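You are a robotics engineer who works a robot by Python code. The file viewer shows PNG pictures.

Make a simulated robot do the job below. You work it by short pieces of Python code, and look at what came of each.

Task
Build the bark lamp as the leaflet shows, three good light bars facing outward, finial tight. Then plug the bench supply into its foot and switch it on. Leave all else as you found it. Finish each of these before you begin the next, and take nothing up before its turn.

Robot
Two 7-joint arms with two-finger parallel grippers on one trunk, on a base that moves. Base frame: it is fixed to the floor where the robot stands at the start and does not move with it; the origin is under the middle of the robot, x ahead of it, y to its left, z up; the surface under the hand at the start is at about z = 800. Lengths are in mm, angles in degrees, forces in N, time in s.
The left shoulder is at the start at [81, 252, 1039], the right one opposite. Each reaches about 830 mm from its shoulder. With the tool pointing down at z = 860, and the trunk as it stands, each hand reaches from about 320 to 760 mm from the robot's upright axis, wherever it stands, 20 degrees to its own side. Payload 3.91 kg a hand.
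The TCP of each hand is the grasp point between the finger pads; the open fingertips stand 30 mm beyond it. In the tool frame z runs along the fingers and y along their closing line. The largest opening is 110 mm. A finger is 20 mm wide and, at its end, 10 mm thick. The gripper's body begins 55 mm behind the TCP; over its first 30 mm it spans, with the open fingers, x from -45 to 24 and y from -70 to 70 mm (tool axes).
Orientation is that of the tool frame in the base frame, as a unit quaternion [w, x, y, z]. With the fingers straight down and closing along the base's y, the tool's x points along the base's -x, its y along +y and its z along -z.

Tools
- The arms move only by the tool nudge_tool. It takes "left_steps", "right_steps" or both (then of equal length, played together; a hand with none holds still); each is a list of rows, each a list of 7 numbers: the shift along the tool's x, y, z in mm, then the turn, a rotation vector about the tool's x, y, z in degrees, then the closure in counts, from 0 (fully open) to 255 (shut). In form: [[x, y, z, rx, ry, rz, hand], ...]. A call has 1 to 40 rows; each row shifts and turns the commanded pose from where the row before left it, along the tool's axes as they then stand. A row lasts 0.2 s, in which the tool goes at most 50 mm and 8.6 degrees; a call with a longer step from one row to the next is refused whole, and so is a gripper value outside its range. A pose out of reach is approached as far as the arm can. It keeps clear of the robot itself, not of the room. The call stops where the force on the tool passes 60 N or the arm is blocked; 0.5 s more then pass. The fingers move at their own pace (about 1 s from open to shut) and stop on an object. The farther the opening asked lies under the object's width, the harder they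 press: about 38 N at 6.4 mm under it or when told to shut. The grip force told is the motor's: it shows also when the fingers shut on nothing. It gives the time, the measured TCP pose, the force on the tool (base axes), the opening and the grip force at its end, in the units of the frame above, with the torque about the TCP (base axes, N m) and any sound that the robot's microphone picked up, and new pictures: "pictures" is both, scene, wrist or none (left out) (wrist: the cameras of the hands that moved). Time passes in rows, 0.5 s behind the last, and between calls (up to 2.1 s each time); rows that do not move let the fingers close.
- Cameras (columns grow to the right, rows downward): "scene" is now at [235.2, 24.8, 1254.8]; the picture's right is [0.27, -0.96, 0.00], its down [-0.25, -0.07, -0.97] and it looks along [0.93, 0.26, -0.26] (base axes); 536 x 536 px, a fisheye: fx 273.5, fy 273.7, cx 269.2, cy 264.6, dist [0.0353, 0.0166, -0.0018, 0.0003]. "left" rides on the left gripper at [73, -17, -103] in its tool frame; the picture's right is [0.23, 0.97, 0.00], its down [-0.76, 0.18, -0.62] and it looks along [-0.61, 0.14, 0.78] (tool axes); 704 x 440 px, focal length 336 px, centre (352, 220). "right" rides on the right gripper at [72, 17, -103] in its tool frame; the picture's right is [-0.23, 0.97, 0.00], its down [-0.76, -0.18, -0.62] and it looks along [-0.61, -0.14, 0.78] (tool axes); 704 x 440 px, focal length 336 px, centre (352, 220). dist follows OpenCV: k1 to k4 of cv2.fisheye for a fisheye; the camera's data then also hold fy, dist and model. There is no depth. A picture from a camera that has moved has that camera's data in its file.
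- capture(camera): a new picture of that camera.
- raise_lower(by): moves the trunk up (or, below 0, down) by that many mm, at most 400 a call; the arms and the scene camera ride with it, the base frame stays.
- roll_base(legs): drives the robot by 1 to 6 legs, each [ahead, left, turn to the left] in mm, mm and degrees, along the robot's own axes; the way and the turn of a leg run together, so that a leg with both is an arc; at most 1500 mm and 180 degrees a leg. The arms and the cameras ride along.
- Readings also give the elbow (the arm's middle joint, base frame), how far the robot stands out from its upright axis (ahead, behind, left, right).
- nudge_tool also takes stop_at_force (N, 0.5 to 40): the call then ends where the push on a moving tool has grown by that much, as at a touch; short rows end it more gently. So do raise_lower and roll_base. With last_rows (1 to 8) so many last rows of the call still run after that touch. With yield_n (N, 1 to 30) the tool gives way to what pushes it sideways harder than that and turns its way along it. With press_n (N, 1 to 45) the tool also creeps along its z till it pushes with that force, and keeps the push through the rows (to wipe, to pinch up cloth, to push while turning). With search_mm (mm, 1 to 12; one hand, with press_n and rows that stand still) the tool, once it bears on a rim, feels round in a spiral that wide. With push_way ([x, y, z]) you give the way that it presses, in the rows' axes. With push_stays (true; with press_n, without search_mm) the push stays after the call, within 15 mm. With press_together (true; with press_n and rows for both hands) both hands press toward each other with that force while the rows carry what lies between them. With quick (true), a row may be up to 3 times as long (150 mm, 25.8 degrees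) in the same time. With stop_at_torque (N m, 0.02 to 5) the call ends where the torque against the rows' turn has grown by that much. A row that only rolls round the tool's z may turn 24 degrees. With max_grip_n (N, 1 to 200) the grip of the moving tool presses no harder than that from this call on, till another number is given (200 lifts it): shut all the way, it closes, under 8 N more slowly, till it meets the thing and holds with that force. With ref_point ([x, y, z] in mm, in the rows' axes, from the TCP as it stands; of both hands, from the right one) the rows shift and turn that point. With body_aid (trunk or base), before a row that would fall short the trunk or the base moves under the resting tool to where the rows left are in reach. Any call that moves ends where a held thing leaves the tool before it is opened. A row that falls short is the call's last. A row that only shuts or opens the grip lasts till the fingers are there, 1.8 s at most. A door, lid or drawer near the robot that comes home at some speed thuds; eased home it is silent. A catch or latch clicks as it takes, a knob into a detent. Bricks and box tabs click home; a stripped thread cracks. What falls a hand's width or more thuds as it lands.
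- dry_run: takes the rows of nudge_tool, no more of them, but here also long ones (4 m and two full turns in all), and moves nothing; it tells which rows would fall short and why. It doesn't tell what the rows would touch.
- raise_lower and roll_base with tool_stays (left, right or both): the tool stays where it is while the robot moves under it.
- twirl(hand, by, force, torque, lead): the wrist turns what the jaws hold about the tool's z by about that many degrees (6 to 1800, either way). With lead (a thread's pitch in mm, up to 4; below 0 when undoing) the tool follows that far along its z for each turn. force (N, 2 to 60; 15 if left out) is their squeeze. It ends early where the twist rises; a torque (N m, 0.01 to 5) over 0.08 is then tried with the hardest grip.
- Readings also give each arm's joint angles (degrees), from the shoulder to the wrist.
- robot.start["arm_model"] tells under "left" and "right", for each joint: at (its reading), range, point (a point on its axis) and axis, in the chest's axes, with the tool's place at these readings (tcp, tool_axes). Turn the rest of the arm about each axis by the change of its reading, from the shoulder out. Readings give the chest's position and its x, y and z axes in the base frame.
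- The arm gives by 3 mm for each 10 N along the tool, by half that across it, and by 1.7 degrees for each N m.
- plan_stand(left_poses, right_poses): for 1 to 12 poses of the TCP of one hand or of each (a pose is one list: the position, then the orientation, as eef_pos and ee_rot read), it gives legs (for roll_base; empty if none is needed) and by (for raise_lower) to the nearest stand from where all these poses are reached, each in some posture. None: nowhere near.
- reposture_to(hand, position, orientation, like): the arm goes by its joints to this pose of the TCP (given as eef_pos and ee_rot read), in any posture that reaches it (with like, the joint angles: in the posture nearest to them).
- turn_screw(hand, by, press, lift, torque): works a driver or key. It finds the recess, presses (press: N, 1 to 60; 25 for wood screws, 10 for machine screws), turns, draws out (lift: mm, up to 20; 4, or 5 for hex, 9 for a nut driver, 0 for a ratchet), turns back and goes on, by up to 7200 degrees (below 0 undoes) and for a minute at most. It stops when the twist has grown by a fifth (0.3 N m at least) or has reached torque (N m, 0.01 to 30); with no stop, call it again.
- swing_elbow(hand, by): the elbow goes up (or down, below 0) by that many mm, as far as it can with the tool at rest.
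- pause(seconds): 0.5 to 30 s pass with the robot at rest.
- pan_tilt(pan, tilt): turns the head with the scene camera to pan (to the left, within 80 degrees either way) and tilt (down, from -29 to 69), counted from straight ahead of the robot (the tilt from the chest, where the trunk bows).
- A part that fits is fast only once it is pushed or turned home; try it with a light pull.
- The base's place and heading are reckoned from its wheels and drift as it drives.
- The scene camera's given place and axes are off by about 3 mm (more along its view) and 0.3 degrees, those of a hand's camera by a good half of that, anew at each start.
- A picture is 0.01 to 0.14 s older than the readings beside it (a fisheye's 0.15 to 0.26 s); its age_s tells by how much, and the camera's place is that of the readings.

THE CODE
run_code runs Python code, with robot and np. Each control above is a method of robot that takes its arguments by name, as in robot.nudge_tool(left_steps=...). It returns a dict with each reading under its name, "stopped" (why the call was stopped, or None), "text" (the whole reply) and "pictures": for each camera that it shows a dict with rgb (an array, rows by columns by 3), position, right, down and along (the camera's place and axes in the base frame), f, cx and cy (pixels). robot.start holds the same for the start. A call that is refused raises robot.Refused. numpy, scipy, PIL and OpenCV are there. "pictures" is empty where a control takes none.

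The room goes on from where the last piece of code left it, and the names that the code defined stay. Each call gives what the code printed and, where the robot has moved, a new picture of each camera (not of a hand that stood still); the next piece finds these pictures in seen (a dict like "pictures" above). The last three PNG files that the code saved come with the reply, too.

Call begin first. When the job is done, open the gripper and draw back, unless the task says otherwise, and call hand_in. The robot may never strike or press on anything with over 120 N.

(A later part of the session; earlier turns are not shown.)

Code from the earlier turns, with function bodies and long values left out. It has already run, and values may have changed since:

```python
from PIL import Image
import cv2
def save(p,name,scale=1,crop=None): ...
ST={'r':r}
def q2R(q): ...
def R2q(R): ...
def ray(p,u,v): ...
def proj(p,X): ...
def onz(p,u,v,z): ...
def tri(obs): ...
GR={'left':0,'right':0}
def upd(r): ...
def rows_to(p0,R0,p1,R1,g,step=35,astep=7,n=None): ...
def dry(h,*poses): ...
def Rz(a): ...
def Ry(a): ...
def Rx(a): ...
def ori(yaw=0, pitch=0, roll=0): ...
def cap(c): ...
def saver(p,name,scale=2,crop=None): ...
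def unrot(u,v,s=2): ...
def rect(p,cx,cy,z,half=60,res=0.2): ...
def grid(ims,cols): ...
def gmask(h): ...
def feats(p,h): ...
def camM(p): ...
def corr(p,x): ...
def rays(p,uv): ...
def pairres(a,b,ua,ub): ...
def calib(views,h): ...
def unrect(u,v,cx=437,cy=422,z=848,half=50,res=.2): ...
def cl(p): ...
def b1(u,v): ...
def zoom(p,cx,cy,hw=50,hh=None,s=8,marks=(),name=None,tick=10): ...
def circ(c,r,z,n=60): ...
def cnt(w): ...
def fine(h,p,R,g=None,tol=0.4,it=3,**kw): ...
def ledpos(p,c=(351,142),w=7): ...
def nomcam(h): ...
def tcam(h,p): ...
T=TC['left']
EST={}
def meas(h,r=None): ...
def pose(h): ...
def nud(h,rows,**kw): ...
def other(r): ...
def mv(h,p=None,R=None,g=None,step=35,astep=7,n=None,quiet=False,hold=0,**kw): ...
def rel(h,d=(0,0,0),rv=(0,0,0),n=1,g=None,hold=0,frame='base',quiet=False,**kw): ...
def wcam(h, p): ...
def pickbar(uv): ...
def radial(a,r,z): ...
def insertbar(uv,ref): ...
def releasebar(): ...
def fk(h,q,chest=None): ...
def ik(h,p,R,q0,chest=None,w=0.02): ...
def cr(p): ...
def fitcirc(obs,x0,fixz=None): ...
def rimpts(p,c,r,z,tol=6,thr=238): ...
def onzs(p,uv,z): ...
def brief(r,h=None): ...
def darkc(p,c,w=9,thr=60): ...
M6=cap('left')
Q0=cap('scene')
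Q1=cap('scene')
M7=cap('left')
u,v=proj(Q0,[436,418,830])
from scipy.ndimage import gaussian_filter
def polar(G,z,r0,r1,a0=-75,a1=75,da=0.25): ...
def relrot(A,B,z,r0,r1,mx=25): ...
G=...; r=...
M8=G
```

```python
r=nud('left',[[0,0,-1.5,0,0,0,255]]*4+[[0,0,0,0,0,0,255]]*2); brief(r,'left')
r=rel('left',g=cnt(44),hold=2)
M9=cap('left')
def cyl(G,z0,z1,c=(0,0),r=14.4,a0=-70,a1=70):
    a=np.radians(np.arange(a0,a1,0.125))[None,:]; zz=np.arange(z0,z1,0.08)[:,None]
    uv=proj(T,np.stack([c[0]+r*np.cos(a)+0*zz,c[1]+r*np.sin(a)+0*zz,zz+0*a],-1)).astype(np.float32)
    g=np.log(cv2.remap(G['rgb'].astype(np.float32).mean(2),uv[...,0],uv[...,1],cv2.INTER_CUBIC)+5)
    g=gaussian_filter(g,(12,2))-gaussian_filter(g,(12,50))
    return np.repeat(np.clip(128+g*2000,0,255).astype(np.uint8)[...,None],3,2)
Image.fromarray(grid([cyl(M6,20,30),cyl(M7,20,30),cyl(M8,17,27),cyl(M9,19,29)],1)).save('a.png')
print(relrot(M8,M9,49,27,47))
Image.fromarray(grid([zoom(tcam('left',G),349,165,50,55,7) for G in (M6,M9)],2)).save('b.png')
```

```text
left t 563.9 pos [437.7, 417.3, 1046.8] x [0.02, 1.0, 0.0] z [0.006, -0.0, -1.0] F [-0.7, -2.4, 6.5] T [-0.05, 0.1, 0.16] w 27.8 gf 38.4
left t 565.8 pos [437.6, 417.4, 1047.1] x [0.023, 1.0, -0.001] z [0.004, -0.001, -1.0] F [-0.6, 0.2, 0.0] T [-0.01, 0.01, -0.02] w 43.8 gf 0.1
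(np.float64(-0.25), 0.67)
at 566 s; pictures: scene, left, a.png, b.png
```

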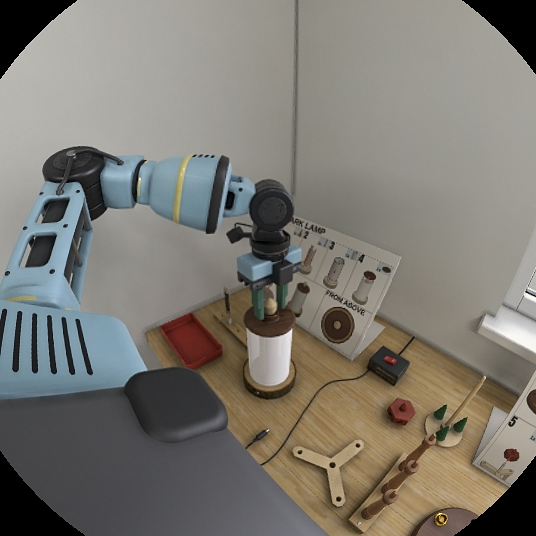

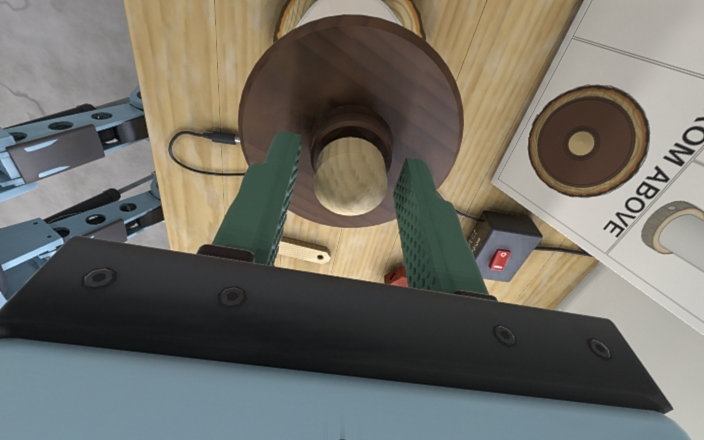

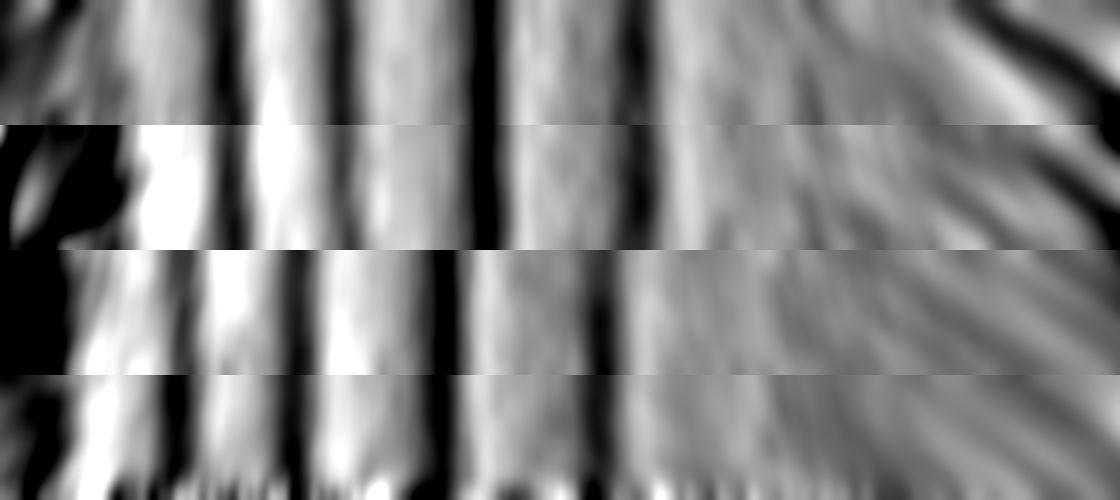

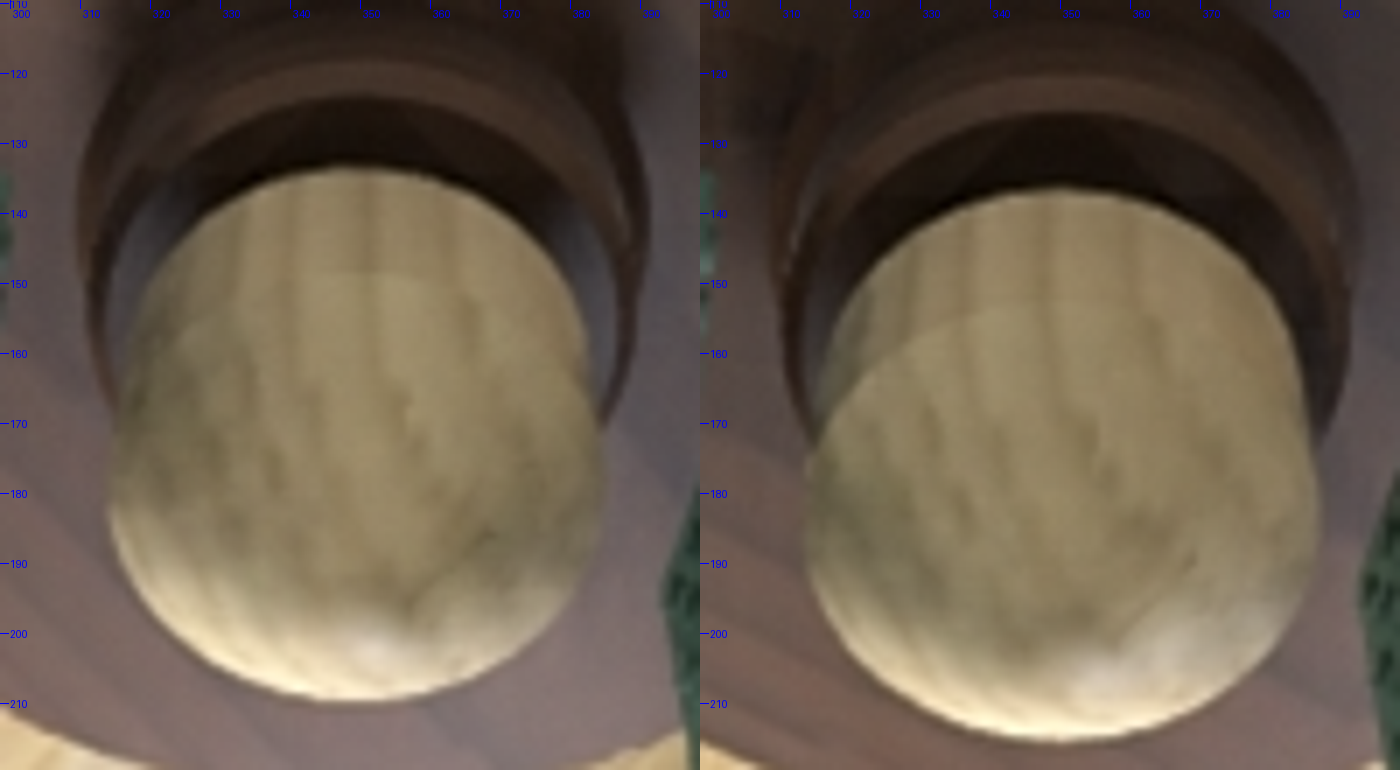

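```python
def cylg(G,z0,z1,a0,a1,r=14.4):
    a=np.radians(np.arange(a0,a1,0.25))[None,:]; zz=np.arange(z0,z1,0.25)[:,None]
    uv=proj(T,np.stack([r*np.cos(a)+0*zz,r*np.sin(a)+0*zz,zz+0*a],-1)).astype(np.float32)
    g=np.log(cv2.remap(G['rgb'].astype(np.float32).mean(2),uv[...,0],uv[...,1],cv2.INTER_CUBIC)+5)
    return (gaussian_filter(g,(4,1))-gaussian_filter(g,(4,20))).astype(np.float32)
def finrot(A,B,mx=10):
    c=cv2.matchTemplate(cylg(B,18,26,-35-mx,25+mx),cylg(A,18,26,-35,25),cv2.TM_CCOEFF_NORMED)[0]
    i=c.argmax(); return round(float(i*0.25-mx),2),round(float(c[i]),2)
def yawof(h):
    R=meas(h)[1]; return np.degrees(np.arctan2(-R[1,0],-R[0,0]))
EST.clear()
r=rel('left',(0,0,0.8),hold=0,quiet=True)
r=rel('left',g=255,hold=3)
r=nud('left',[[0,0,0,0,0,0,255]]*8,press_n=16); brief(r,'left')
A=cap('left'); y0=yawof('left'); adv=0; HIST=[A]
for i in range(6):
    r=nud('left',[[0,0,0,0,0,2,255]]*3+[[0,0,0,0,0,0,255]]*3,press_n=16)
    G=cap('left'); y1=yawof('left'); l=relrot(A,G,45,27,47); f=finrot(A,G); adv+=f[0]-l[0]
    print('turn',round(y0-y1,1),'lid',l,'finial',f,'advance',adv,'T',r['left_torque'],'F',r['left_wrist_force'],'z',r['left_eef_pos'][2],r['stopped'],'heard' in r['text'])
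    A=G;y0=y1;HIST.append(G)
    if abs(r['left_torque'][2])>0.48 or 'heard' in r['text']: break
Image.fromarray(grid([cyl(G,18,26) for G in HIST],1)).save('a.png')
```

```text
left t 567.4 pos [437.7, 419.5, 1045.0] x [0.024, 1.0, -0.003] z [0.006, -0.003, -1.0] F [0.6, -1.0, 0.4] T [-0.01, 0.02, 0.02] w 34.4 gf 37.6
left t 569.2 pos [437.4, 418.4, 1042.3] x [0.028, 1.0, 0.003] z [0.009, 0.003, -1.0] F [-1.8, 3.9, 16.9] T [0.11, 0.13, -0.18] w 34.4 gf 38.5
turn 5.8 lid (np.float64(-5.75), 0.79) finial (-4.75, 0.31) advance 1.0 T [0.12, 0.1, 0.07] F [-2.6, 2.9, 16.5] z 1041.4 None False
turn 5.5 lid (np.float64(-6.25), 0.76) finial (6.75, 0.24) advance 14.0 T [0.06, 0.13, 0.44] F [-2.8, -0.1, 16.8] z 1039.7 None False
turn 6.3 lid (np.float64(-7.5), 0.65) finial (-9.75, 0.27) advance 11.75 T [0.07, 0.13, 0.21] F [-2.7, 1.0, 16.6] z 1036.9 None False
turn 6.1 lid (np.float64(-8.0), 0.54) finial (-6.75, 0.27) advance 13.0 T [0.05, 0.13, 0.04] F [-3.2, -0.4, 16.3] z 1034.2 None False
turn 5.6 lid (np.float64(-5.75), 0.72) finial (2.5, 0.34) advance 21.25 T [0.07, 0.29, 0.23] F [-2.6, 1.1, 16.8] z 1032.8 None False
turn 6.1 lid (np.float64(-5.75), 0.7) finial (-1.25, 0.3) advance 25.75 T [-0.02, 0.2, 0.35] F [-2.1, 1.3, 16.6] z 1032.8 None False
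at 578 s; pictures: scene, left, a.png
```

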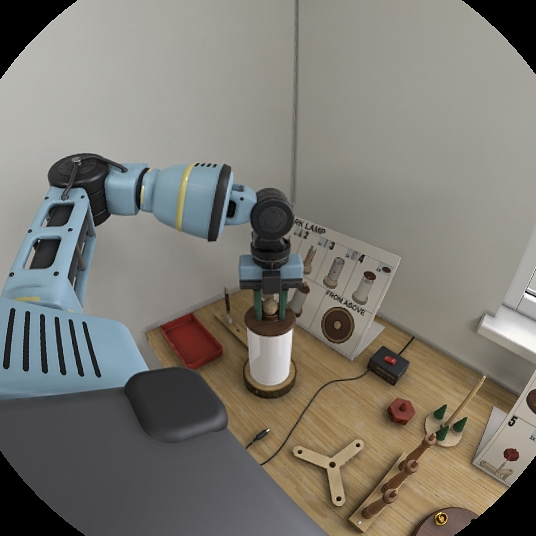

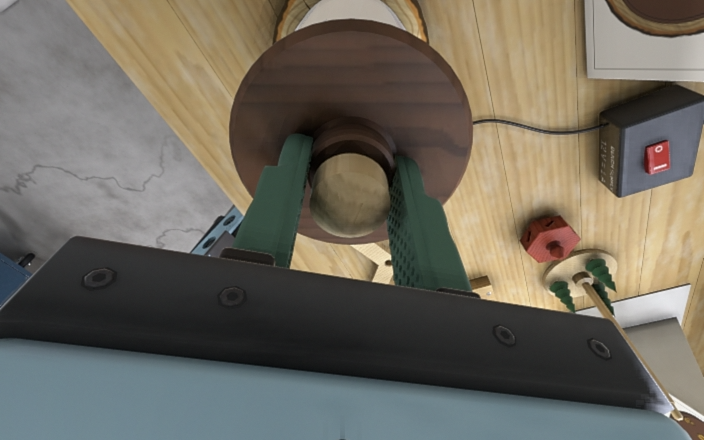

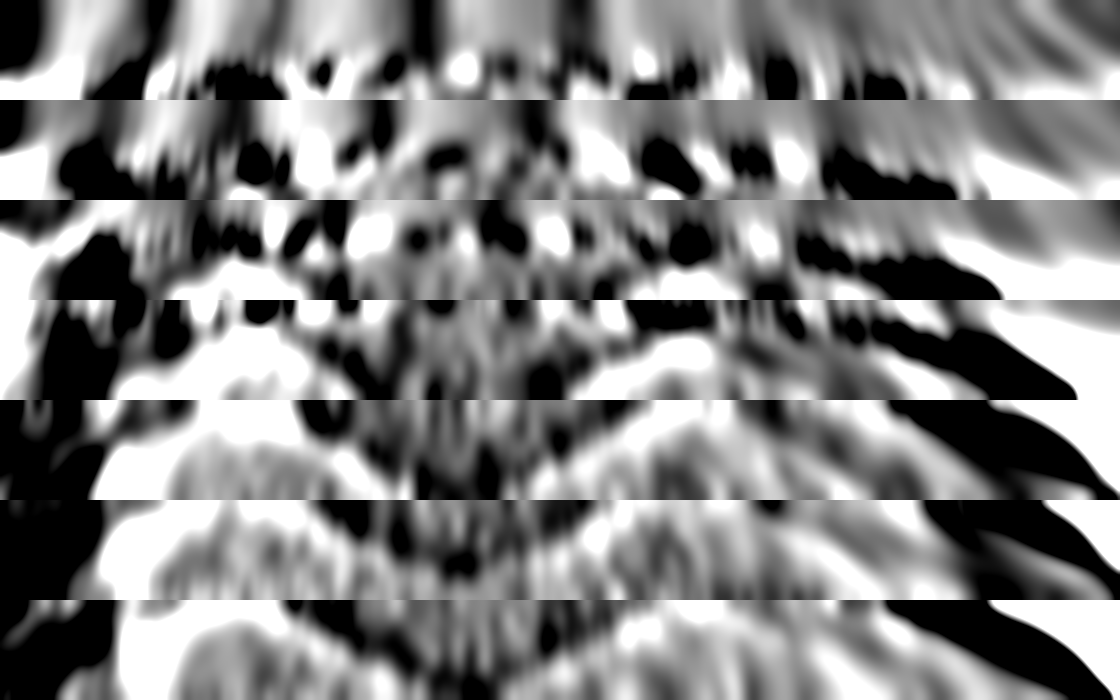

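```python
def unload(h,thr=1.5,step=1.5,mx=10):
    for i in range(mx):
        r=nud(h,[[0,0,-step,0,0,0,GR[h]]]+[[0,0,0,0,0,0,GR[h]]]*2)
        F=np.array(r[h+'_wrist_force'])@pose(h)[1][:,2]
        if -F<thr: break
    brief(r,h); return r
unload('left')
r=rel('left',g=cnt(50),hold=2)
EST.clear()
r=mv('left',[437.4,418.4,1052],ori(-125),step=6,hold=2)
r=mv('left',[437.4,418.4,1049],ori(-125),step=6,hold=2)
M10=cap('left')
_=zoom(tcam('left',M10),349,160,60,60,8,marks=[circ([0,0],14.4,14.5)],name='a.png')
sc=cap('scene'); u,v=proj(sc,[436,418,830]); _=zoom(sc,u,v-25,40,60,9,name='b.png')
```

```text
left t 581.2 pos [437.9, 418.4, 1032.8] x [0.609, 0.793, -0.002] z [-0.002, -0.001, -1.0] F [-1.0, 0.0, -0.2] T [-0.12, -0.09, -0.04] w 34.4 gf 38.2
left t 582.1 pos [437.9, 418.4, 1033.0] x [0.609, 0.793, -0.002] z [-0.002, -0.001, -1.0] F [0.1, 0.1, -0.1] T [-0.02, 0.02, -0.01] w 50.4 gf 0.1
left t 583.4 pos [437.4, 417.8, 1051.4] x [0.575, 0.818, -0.002] z [0.002, -0.004, -1.0] F [-0.4, -0.1, 0.5] T [0.0, 0.0, 0.01] w 50.4 gf 0.1
left t 584.1 pos [437.7, 418.3, 1047.6] x [0.577, 0.817, 0.0] z [0.0, 0.0, -1.0] F [1.2, -0.9, -0.1] T [0.04, -0.02, 0.0] w 50.4 gf 0.0
at 584 s; pictures: scene, left, a.png, b.png
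```

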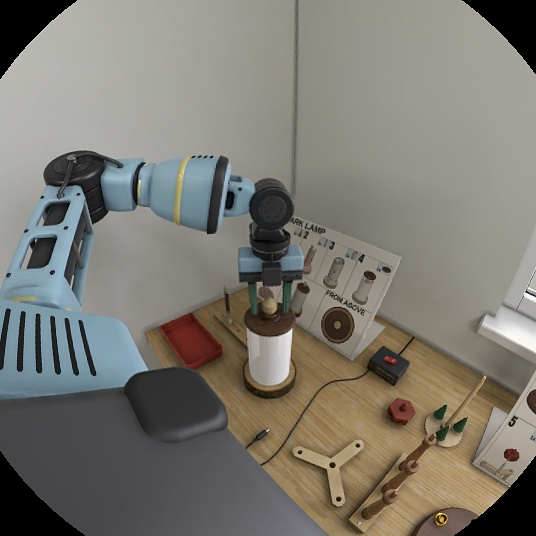

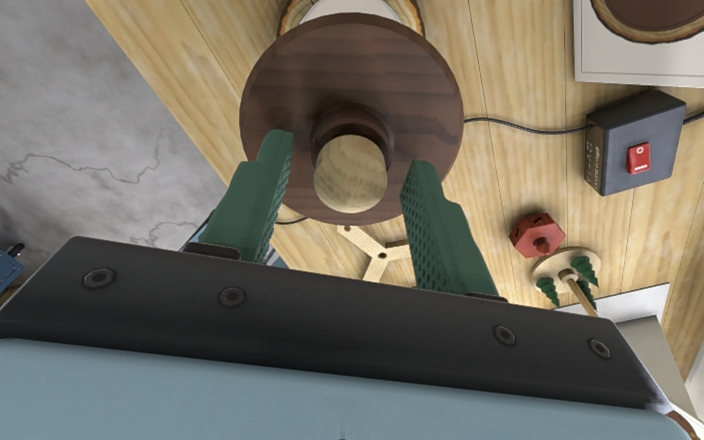

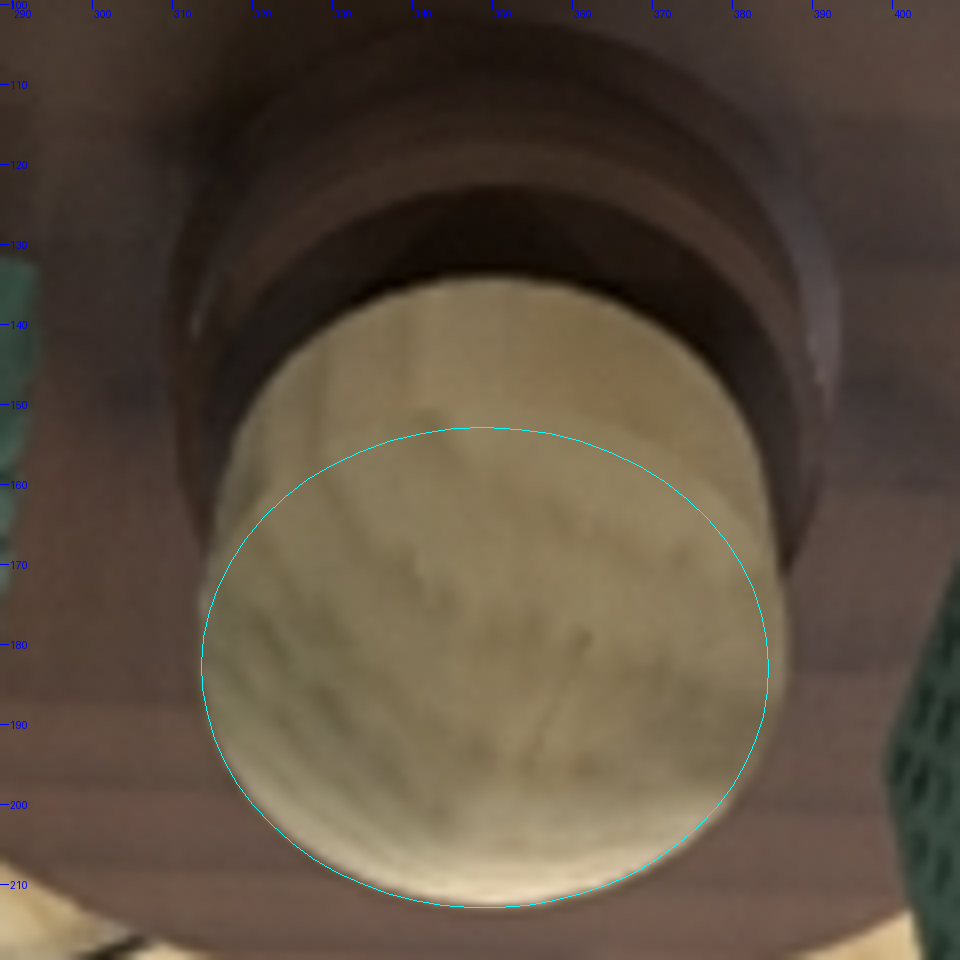

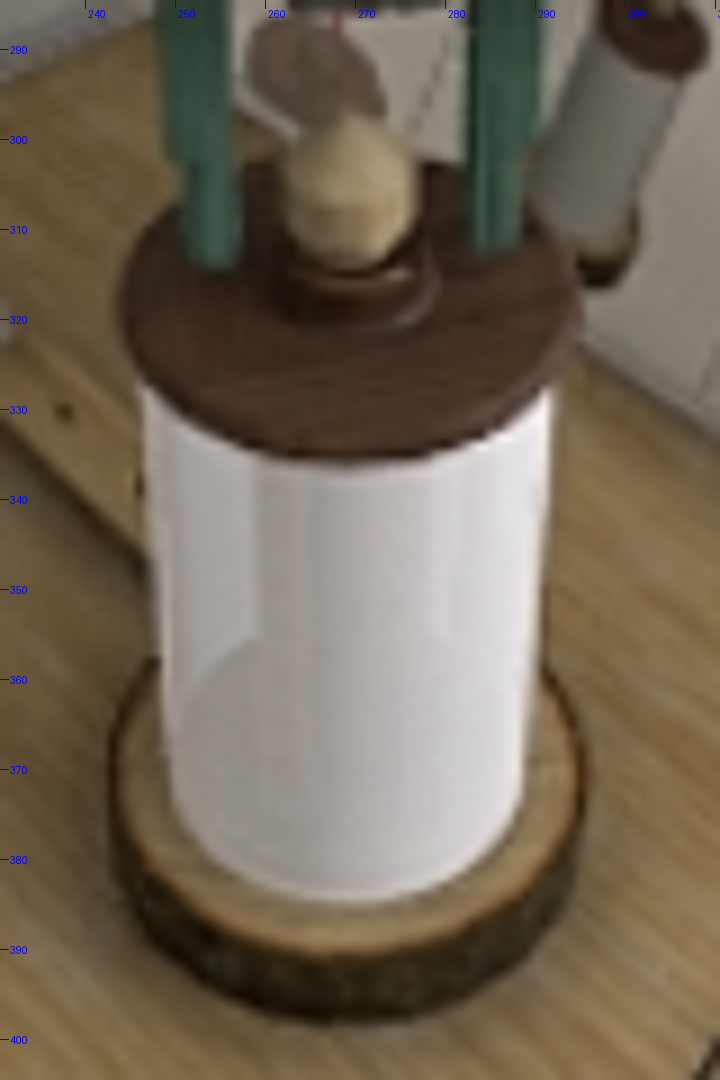

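```python
def coneg(G,zs,a0,a1):
    a=np.radians(np.arange(a0,a1,0.25))[None,:]; rr=np.arange(4,13,0.15)[:,None]
    uv=proj(T,np.stack([-0.2+rr*np.cos(a),0.4+rr*np.sin(a),zs-(14.4-rr)*0.95+0*a],-1)).astype(np.float32)
    g=np.log(cv2.remap(G['rgb'].astype(np.float32).mean(2),uv[...,0],uv[...,1],cv2.INTER_CUBIC)+5)
    return (gaussian_filter(g,(2,4))-gaussian_filter(g,(8,30))).astype(np.float32)
def finrot(A,B,za,zb,mx=12):
    c=cv2.matchTemplate(coneg(B,zb-1033,-60-mx,45+mx),coneg(A,za-1033,-60,45),cv2.TM_CCOEFF_NORMED)[0]
    i=c.argmax(); return round(float(i*0.25-mx),2),round(float(c[i]),2)
print(finrot(M6,M7,1051.7,1052.3),finrot(M7,M9,1052.3,1046.5))
r=rel('left',(0,0,1.5),hold=1,quiet=True)
r=rel('left',g=255,hold=3)
assert r['left_width']<30
r=nud('left',[[0,0,0,0,0,0,255]]*8,press_n=14); brief(r,'left')
A=cap('left'); y0=yawof('left'); za=r['left_eef_pos'][2]; adv=0; HIST=[A]
def tighten(n,pn=14):
    global A,y0,za,adv
    for i in range(n):
        r=nud('left',[[0,0,0,0,0,2,255]]*3+[[0,0,0,0,0,0,255]]*3,press_n=pn)
        G=cap('left'); y1=yawof('left'); zb=r['left_eef_pos'][2]; l=relrot(A,G,zb-1002,27,47); f=finrot(A,G,za,zb); adv+=f[0]-l[0]
        print('turn',round(y0-y1,1),'lid',float(l[0]),l[1],'finial',f,'advance',adv,'T',r['left_torque'],'F',r['left_wrist_force'],'z',zb,'w',r['left_width'],r['stopped'],'heard' in r['text'])
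        A=G;y0=y1;za=zb;HIST.append(G)
        if abs(r['left_torque'][2])>0.48 or 'heard' in r['text'] or zb<1045: break
tighten(4)
Image.fromarray(grid([zoom(tcam('left',G),349,170,45,50,5) for G in HIST[-6:]],3)).save('a.png')
```

```text
(0.25, 0.67) (-3.0, 0.38)
left t 586.1 pos [436.6, 417.8, 1050.7] x [0.575, 0.818, 0.006] z [0.004, 0.005, -1.0] F [-0.3, -0.3, 0.6] T [0.01, -0.04, 0.01] w 27.9 gf 38.4
left t 587.9 pos [436.6, 417.7, 1050.4] x [0.573, 0.819, 0.011] z [0.011, 0.006, -1.0] F [-3.0, 1.1, 12.3] T [0.08, 0.01, 0.08] w 27.9 gf 38.1
turn 5.7 lid -5.25 0.87 finial (-5.0, 0.63) advance 0.25 T [0.07, 0.03, 0.1] F [-2.4, 1.6, 14.2] z 1048.4 w 27.9 None False
turn 6.2 lid -5.25 0.84 finial (-6.0, 0.63) advance -0.5 T [0.1, 0.13, 0.02] F [-1.6, 2.1, 16.2] z 1046.6 w 27.7 None False
turn 5.6 lid -6.5 0.86 finial (-4.75, 0.65) advance 1.25 T [0.04, 0.15, 0.24] F [-3.6, 0.5, 15.1] z 1047.2 w 27.4 None False
turn 6.0 lid -5.25 0.92 finial (-2.0, 0.71) advance 4.5 T [0.08, 0.14, 0.2] F [-5.7, 2.4, 16.3] z 1047.2 w 27.4 None False
at 594 s; pictures: scene, left, a.png
```

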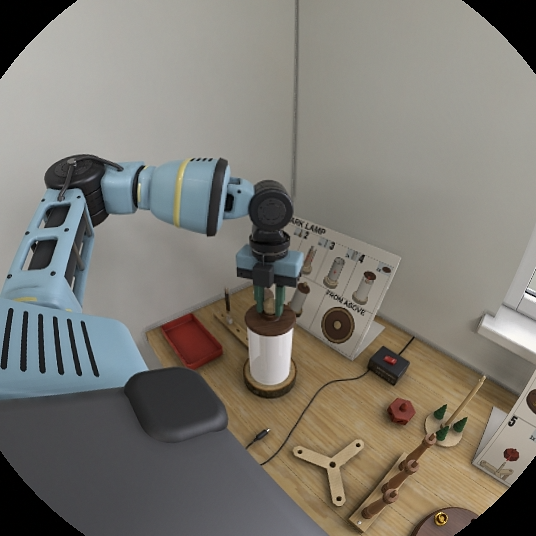

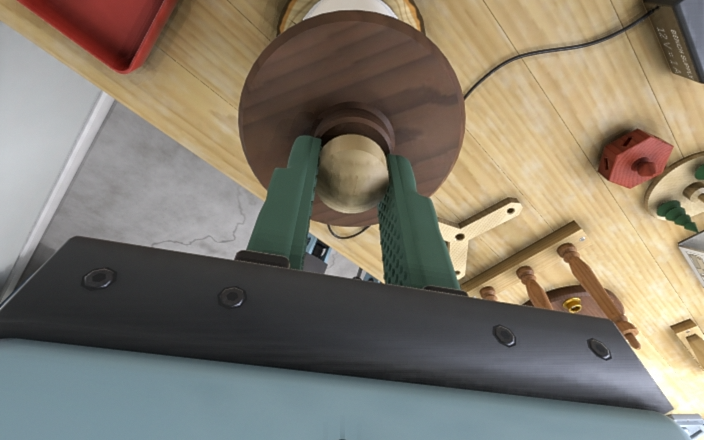

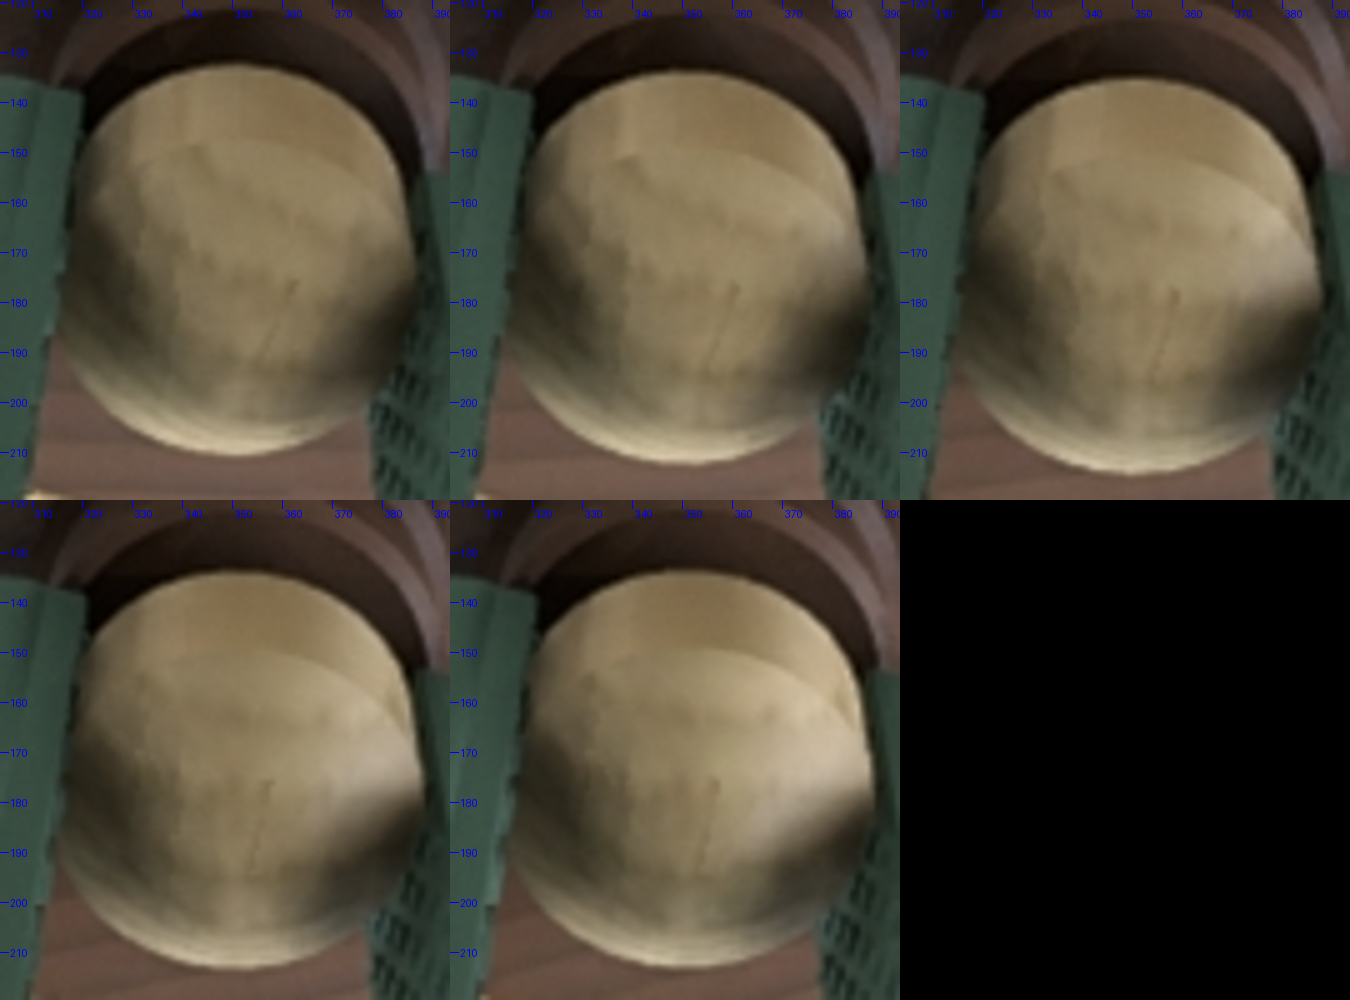

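```python
r=rel('left',(-1.0,0.4,0),hold=1,press_n=14)
tighten(5)
Image.fromarray(grid([zoom(tcam('left',G),349,170,45,50,5) for G in HIST[-6:]],3)).save('a.png')
print(ST['r']['left_joint angles'])
```

```text
left t 594.3 pos [435.4, 419.4, 1047.2] x [0.855, 0.518, 0.01] z [0.009, 0.005, -1.0] F [-1.3, 3.1, 14.7] T [0.01, 0.16, 0.13] w 27.4 gf 38.2
turn 5.7 lid -5.0 0.94 finial (-1.0, 0.74) advance 8.5 T [-0.01, 0.01, 0.29] F [-2.0, 3.0, 14.8] z 1046.6 w 27.4 None False
turn 6.3 lid -5.75 0.95 finial (-1.75, 0.74) advance 12.5 T [0.04, 0.12, 0.24] F [-0.6, 2.1, 16.2] z 1046.6 w 27.4 None False
turn 5.7 lid -4.75 0.97 finial (-2.0, 0.62) advance 15.25 T [0.0, 0.12, 0.3] F [-1.9, 2.4, 13.9] z 1046.7 w 27.4 None False
turn 6.0 lid -4.5 0.96 finial (-12.0, 0.59) advance 7.75 T [-0.08, 0.14, 0.28] F [1.3, 0.5, 14.0] z 1047.3 w 27.4 None False
turn 6.2 lid -5.0 0.97 finial (0.0, 0.7) advance 12.75 T [-0.13, 0.02, 0.34] F [-0.6, 1.1, 14.5] z 1047.3 w 27.4 None False
[-13.2, 115.2, 36.2, 112.1, 107.2, -79.4, -142.9]
at 601 s; pictures: scene, left, a.png
```

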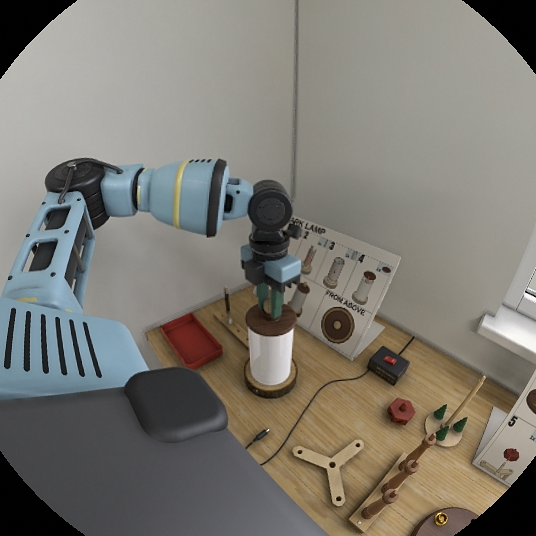

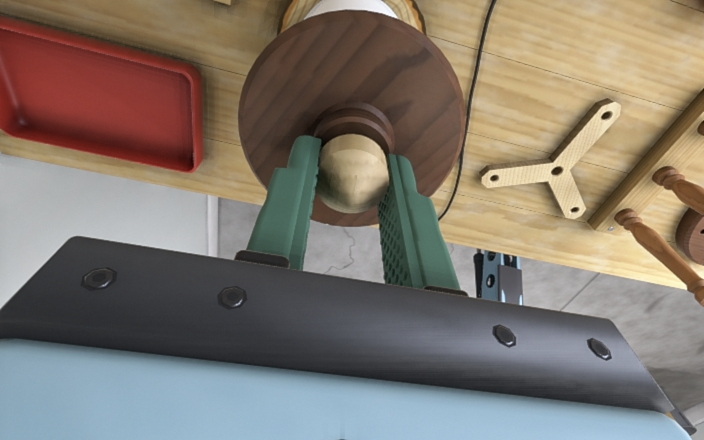

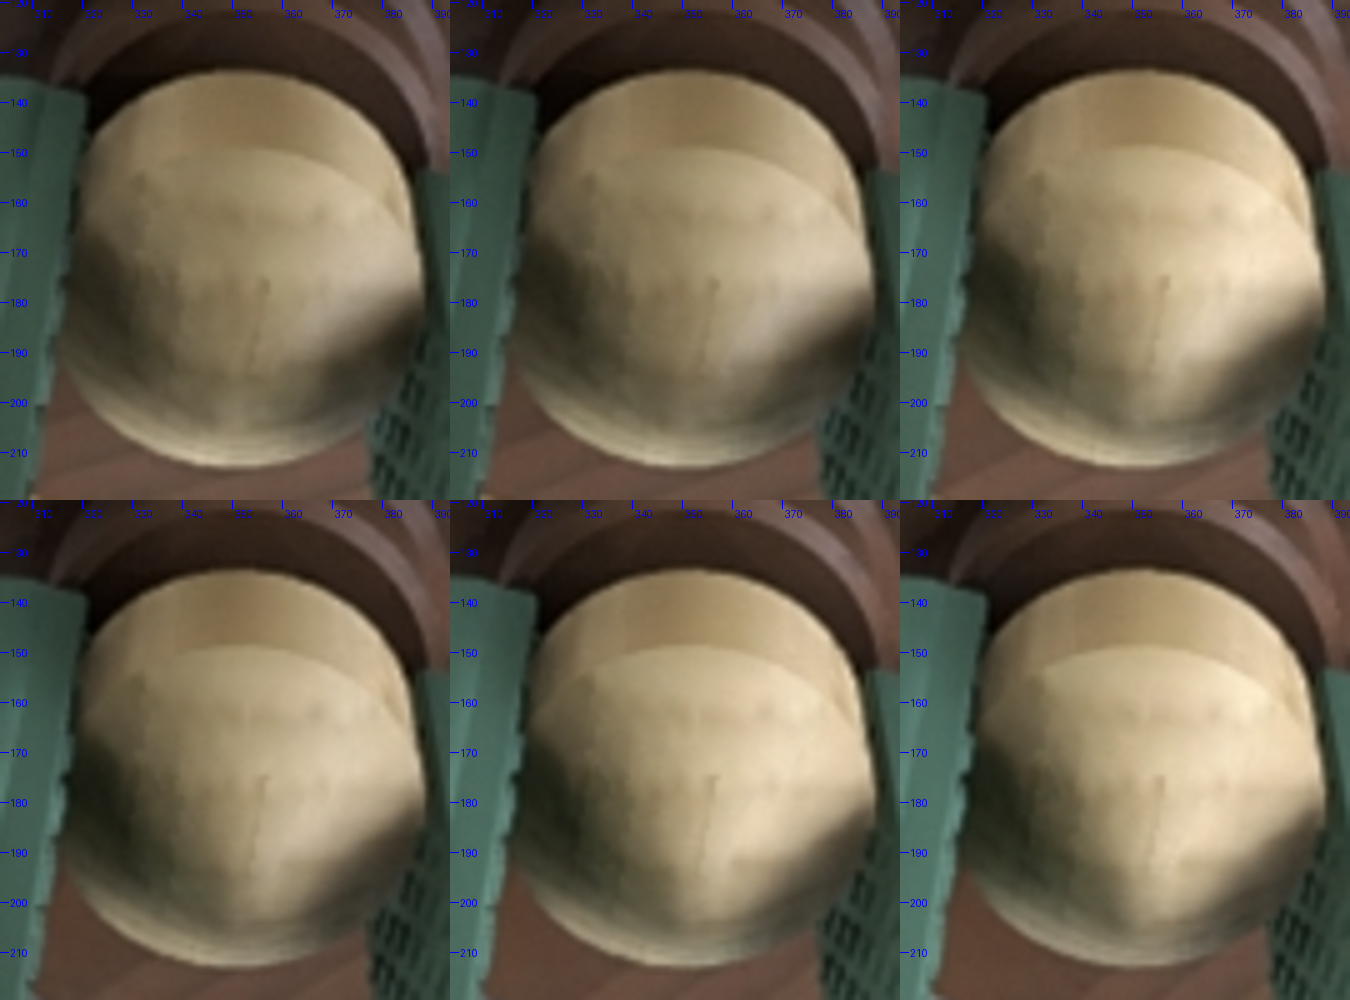

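```python
def regrip(back=180):
    r=nud('left',[[0,0,0,0,0,-0.5,255]],)
    unload('left',thr=1.0)
    r=rel('left',(0,0,0),g=cnt(46),hold=1,quiet=True)
    EST.clear(); p,R=pose('left'); yaw=yawof('left')+0.5
    mv('left',[436.5,418.8,1052],ori(yaw),step=4,quiet=True)
    nud('left',[[0,0,0,0,0,-back/12,GR['left']]]*12)
    r=mv('left',[436.5,418.8,1049],ori(yaw+back),step=4,hold=2)
    assert r['left_eef_pos'][2]>1047.3
    r=rel('left',g=255,hold=3)
    assert r['left_width']<30
regrip()
r=nud('left',[[0,0,0,0,0,0,255]]*8,press_n=14); brief(r,'left')
A=cap('left'); y0=yawof('left'); za=r['left_eef_pos'][2]; adv=0; HIST=[A]
tighten(5)
Image.fromarray(grid([zoom(tcam('left',G),349,170,45,50,5) for G in HIST[-6:]],3)).save('a.png')
```

```text
left t 605.2 pos [436.5, 418.5, 1047.5] x [1.0, 0.026, 0.008] z [0.008, 0.004, -1.0] F [1.4, -0.3, -0.9] T [-0.07, -0.15, 0.05] w 27.4 gf 37.7
left t 610.3 pos [436.7, 418.2, 1048.9] x [-0.999, -0.034, 0.002] z [-0.002, -0.0, -1.0] F [-0.9, -1.0, -0.7] T [0.0, -0.01, -0.01] w 45.9 gf 0.1
left t 611.7 pos [436.7, 418.6, 1049.0] x [-0.999, -0.034, 0.002] z [-0.002, -0.0, -1.0] F [0.2, 1.1, -0.1] T [-0.02, 0.01, 0.02] w 27.2 gf 38.6
left t 613.5 pos [436.6, 418.5, 1048.8] x [-0.999, -0.036, -0.004] z [0.004, 0.002, -1.0] F [-2.6, 2.4, 16.0] T [0.0, 0.03, 0.05] w 27.2 gf 37.9
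turn 5.6 lid -5.75 0.91 finial (-3.75, 0.48) advance 2.0 T [0.05, -0.07, 0.29] F [-1.3, 2.7, 13.4] z 1046.1 w 27.7 None False
turn 5.7 lid -5.0 0.91 finial (-2.25, 0.57) advance 4.75 T [-0.01, -0.04, 0.35] F [0.2, 3.6, 14.9] z 1046.7 w 27.7 None False
turn 6.2 lid -6.5 0.89 finial (-5.25, 0.61) advance 6.0 T [0.01, -0.2, 0.16] F [0.5, 1.9, 12.3] z 1046.7 w 27.8 None False
turn 5.9 lid -5.25 0.85 finial (-4.25, 0.69) advance 7.0 T [0.0, -0.12, 0.21] F [0.9, 3.4, 14.5] z 1046.7 w 27.8 None False
turn 6.0 lid -6.25 0.87 finial (-6.25, 0.8) advance 7.0 T [0.08, -0.11, 0.26] F [0.7, 2.5, 12.7] z 1046.7 w 27.8 None False
at 621 s; pictures: scene, left, a.png
```

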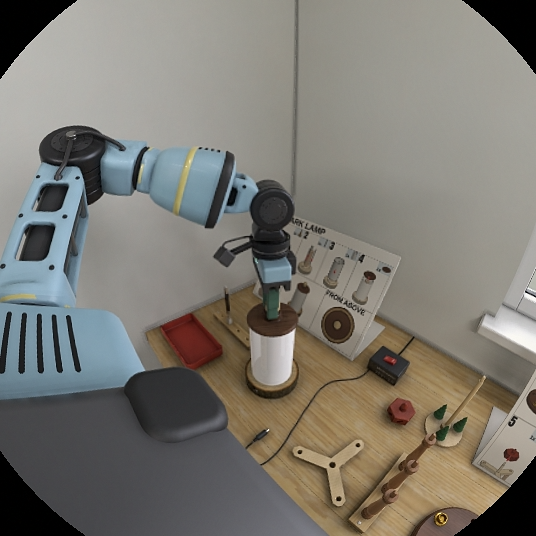

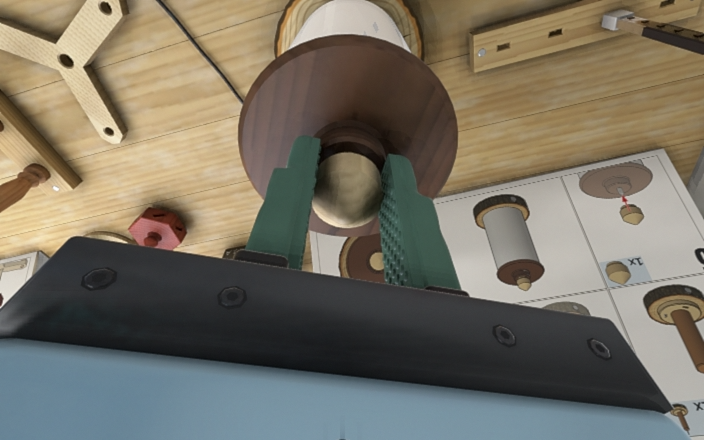

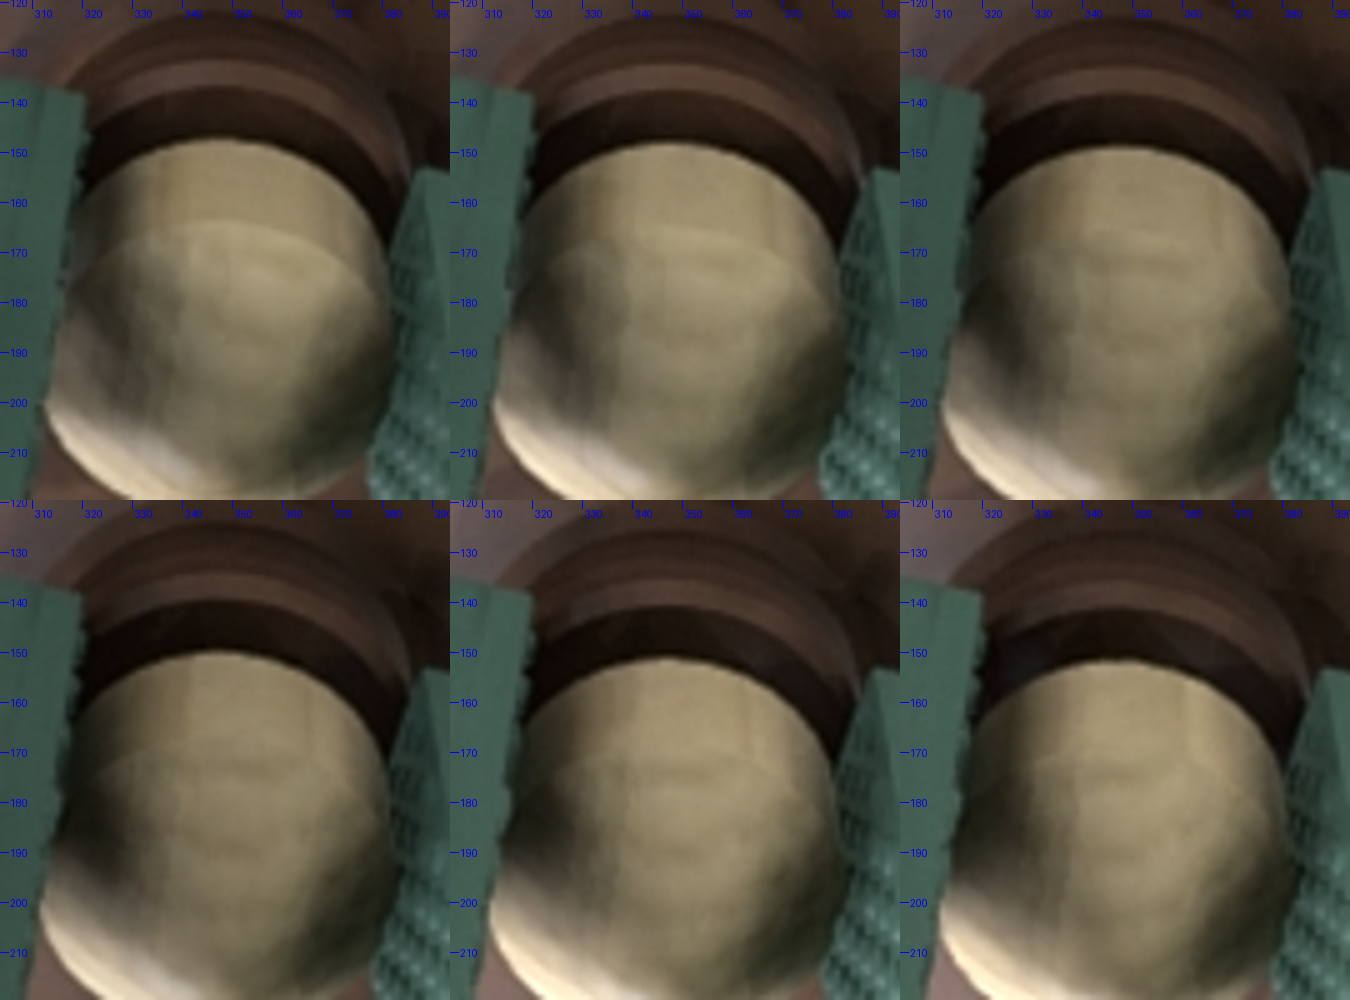

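```python
nud('left',[[0,0,0,0,0,-0.5,255]]); unload('left',thr=1.0)
r=rel('left',g=cnt(46),hold=1,quiet=True); EST.clear()
p,R=pose('left'); yaw=yawof('left')
r=mv('left',[p[0],p[1],1052],ori(yaw),step=4,hold=2)
G=cap('left'); _=zoom(tcam('left',G),349,165,65,65,8,marks=[circ([0,0],14.4,19),circ([0,0],14.4,31.5)],name='a.png')
```

```text
left t 624.6 pos [437.4, 418.0, 1046.9] x [-0.887, 0.462, 0.001] z [-0.002, -0.001, -1.0] F [2.2, -0.2, 0.1] T [0.12, -0.16, -0.03] w 27.8 gf 37.9
left t 626.3 pos [437.5, 419.8, 1053.4] x [-0.887, 0.462, 0.001] z [-0.002, -0.001, -1.0] F [0.4, -0.8, -0.4] T [0.0, 0.0, -0.01] w 45.7 gf 0.0
at 626 s; pictures: scene, left, a.png
```

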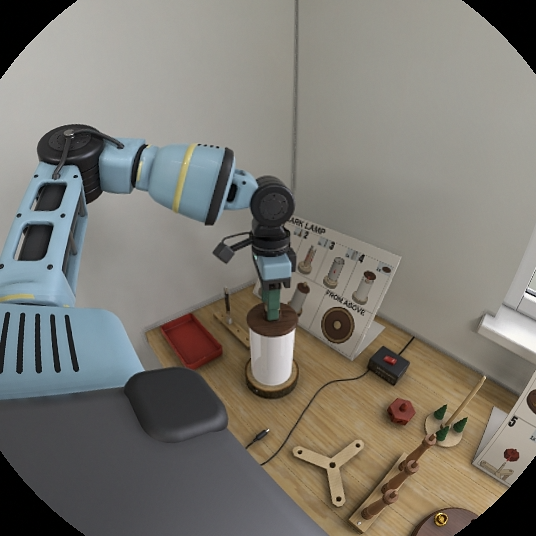

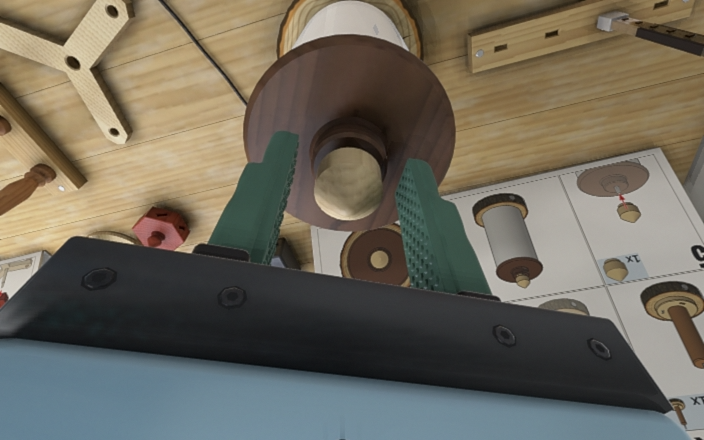

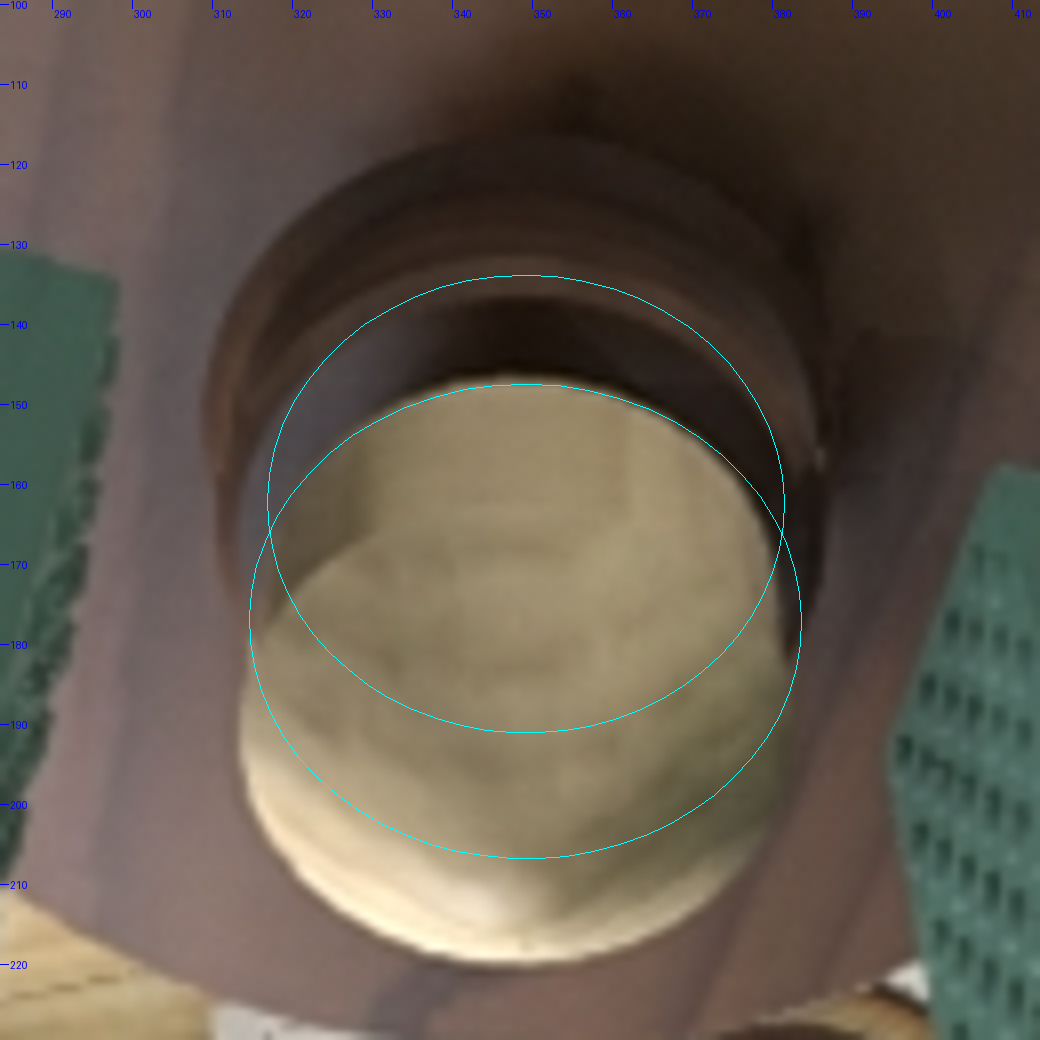

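```python
o=fitcirc([(T,[(313.3,192),(348,220),(382.5,193),(330,166.5),(319,176),(322,211),(372,210)])],[0,0,14,0],fixz=19.5)[0];print(o)
r=rel('left',(o[0],o[1],0),frame='tool',n=2,hold=1,quiet=True)
p,R=pose('left'); r=mv('left',[p[0],p[1],1049],R,step=4,hold=2)
assert r['left_eef_pos'][2]>1047.3
r=rel('left',g=255,hold=3); assert r['left_width']<30
r=nud('left',[[0,0,0,0,0,0,255]]*8,press_n=12); brief(r,'left')
A=cap('left'); y0=yawof('left'); za=r['left_eef_pos'][2]; adv=0; HIST=[A]
tighten(8,12)
Image.fromarray(grid([zoom(tcam('left',G),349,170,45,50,5) for G in HIST[-9:]],3)).save('a.png')
```

```text
[-7.39  0.84 14.8   0.  ]
left t 627.7 pos [442.6, 416.2, 1049.2] x [-0.887, 0.462, 0.001] z [-0.002, -0.001, -1.0] F [0.7, -0.4, -0.2] T [0.0, 0.03, -0.02] w 45.7 gf 0.0
left t 629.1 pos [442.5, 416.2, 1049.3] x [-0.887, 0.462, 0.001] z [-0.002, -0.001, -1.0] F [-0.5, 0.0, 0.3] T [-0.01, 0.0, 0.0] w 28.0 gf 37.6
left t 630.9 pos [442.5, 416.1, 1049.2] x [-0.887, 0.462, 0.0] z [0.0, 0.002, -1.0] F [-2.1, 2.0, 12.9] T [0.01, 0.07, -0.02] w 28.0 gf 37.7
turn 6.1 lid -5.75 0.81 finial (-6.0, 0.74) advance -0.25 T [-0.05, 0.04, -0.09] F [-2.0, 2.4, 10.7] z 1048.5 w 27.3 None False
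turn 5.4 lid -4.75 0.81 finial (-6.5, 0.47) advance -2.0 T [-0.06, 0.06, 0.24] F [0.5, 1.2, 12.2] z 1046.4 w 27.2 None False
turn 6.1 lid -4.5 0.77 finial (-3.0, 0.78) advance -0.5 T [-0.05, 0.14, 0.3] F [-1.3, -1.3, 12.8] z 1046.1 w 27.3 None False
turn 5.9 lid -2.75 0.74 finial (-1.0, 0.78) advance 1.25 T [-0.03, 0.16, 0.24] F [1.0, 0.7, 9.6] z 1046.0 w 27.3 None False
turn 5.9 lid -3.25 0.81 finial (-2.25, 0.74) advance 2.25 T [-0.05, 0.17, 0.31] F [0.0, 0.2, 10.8] z 1046.0 w 27.3 None False
turn 6.1 lid -2.5 0.66 finial (-2.25, 0.67) advance 2.5 T [-0.04, 0.19, 0.31] F [0.4, 0.3, 11.3] z 1046.0 w 27.3 None False
turn 5.7 lid -2.5 0.71 finial (-2.0, 0.59) advance 3.0 T [-0.02, 0.14, 0.38] F [0.0, -2.2, 9.9] z 1046.0 w 27.3 None False
turn 6.1 lid -3.5 0.67 finial (-2.25, 0.59) advance 4.25 T [0.0, 0.13, 0.38] F [0.1, 1.2, 11.3] z 1046.0 w 27.3 None False
at 642 s; pictures: scene, left, a.png
```

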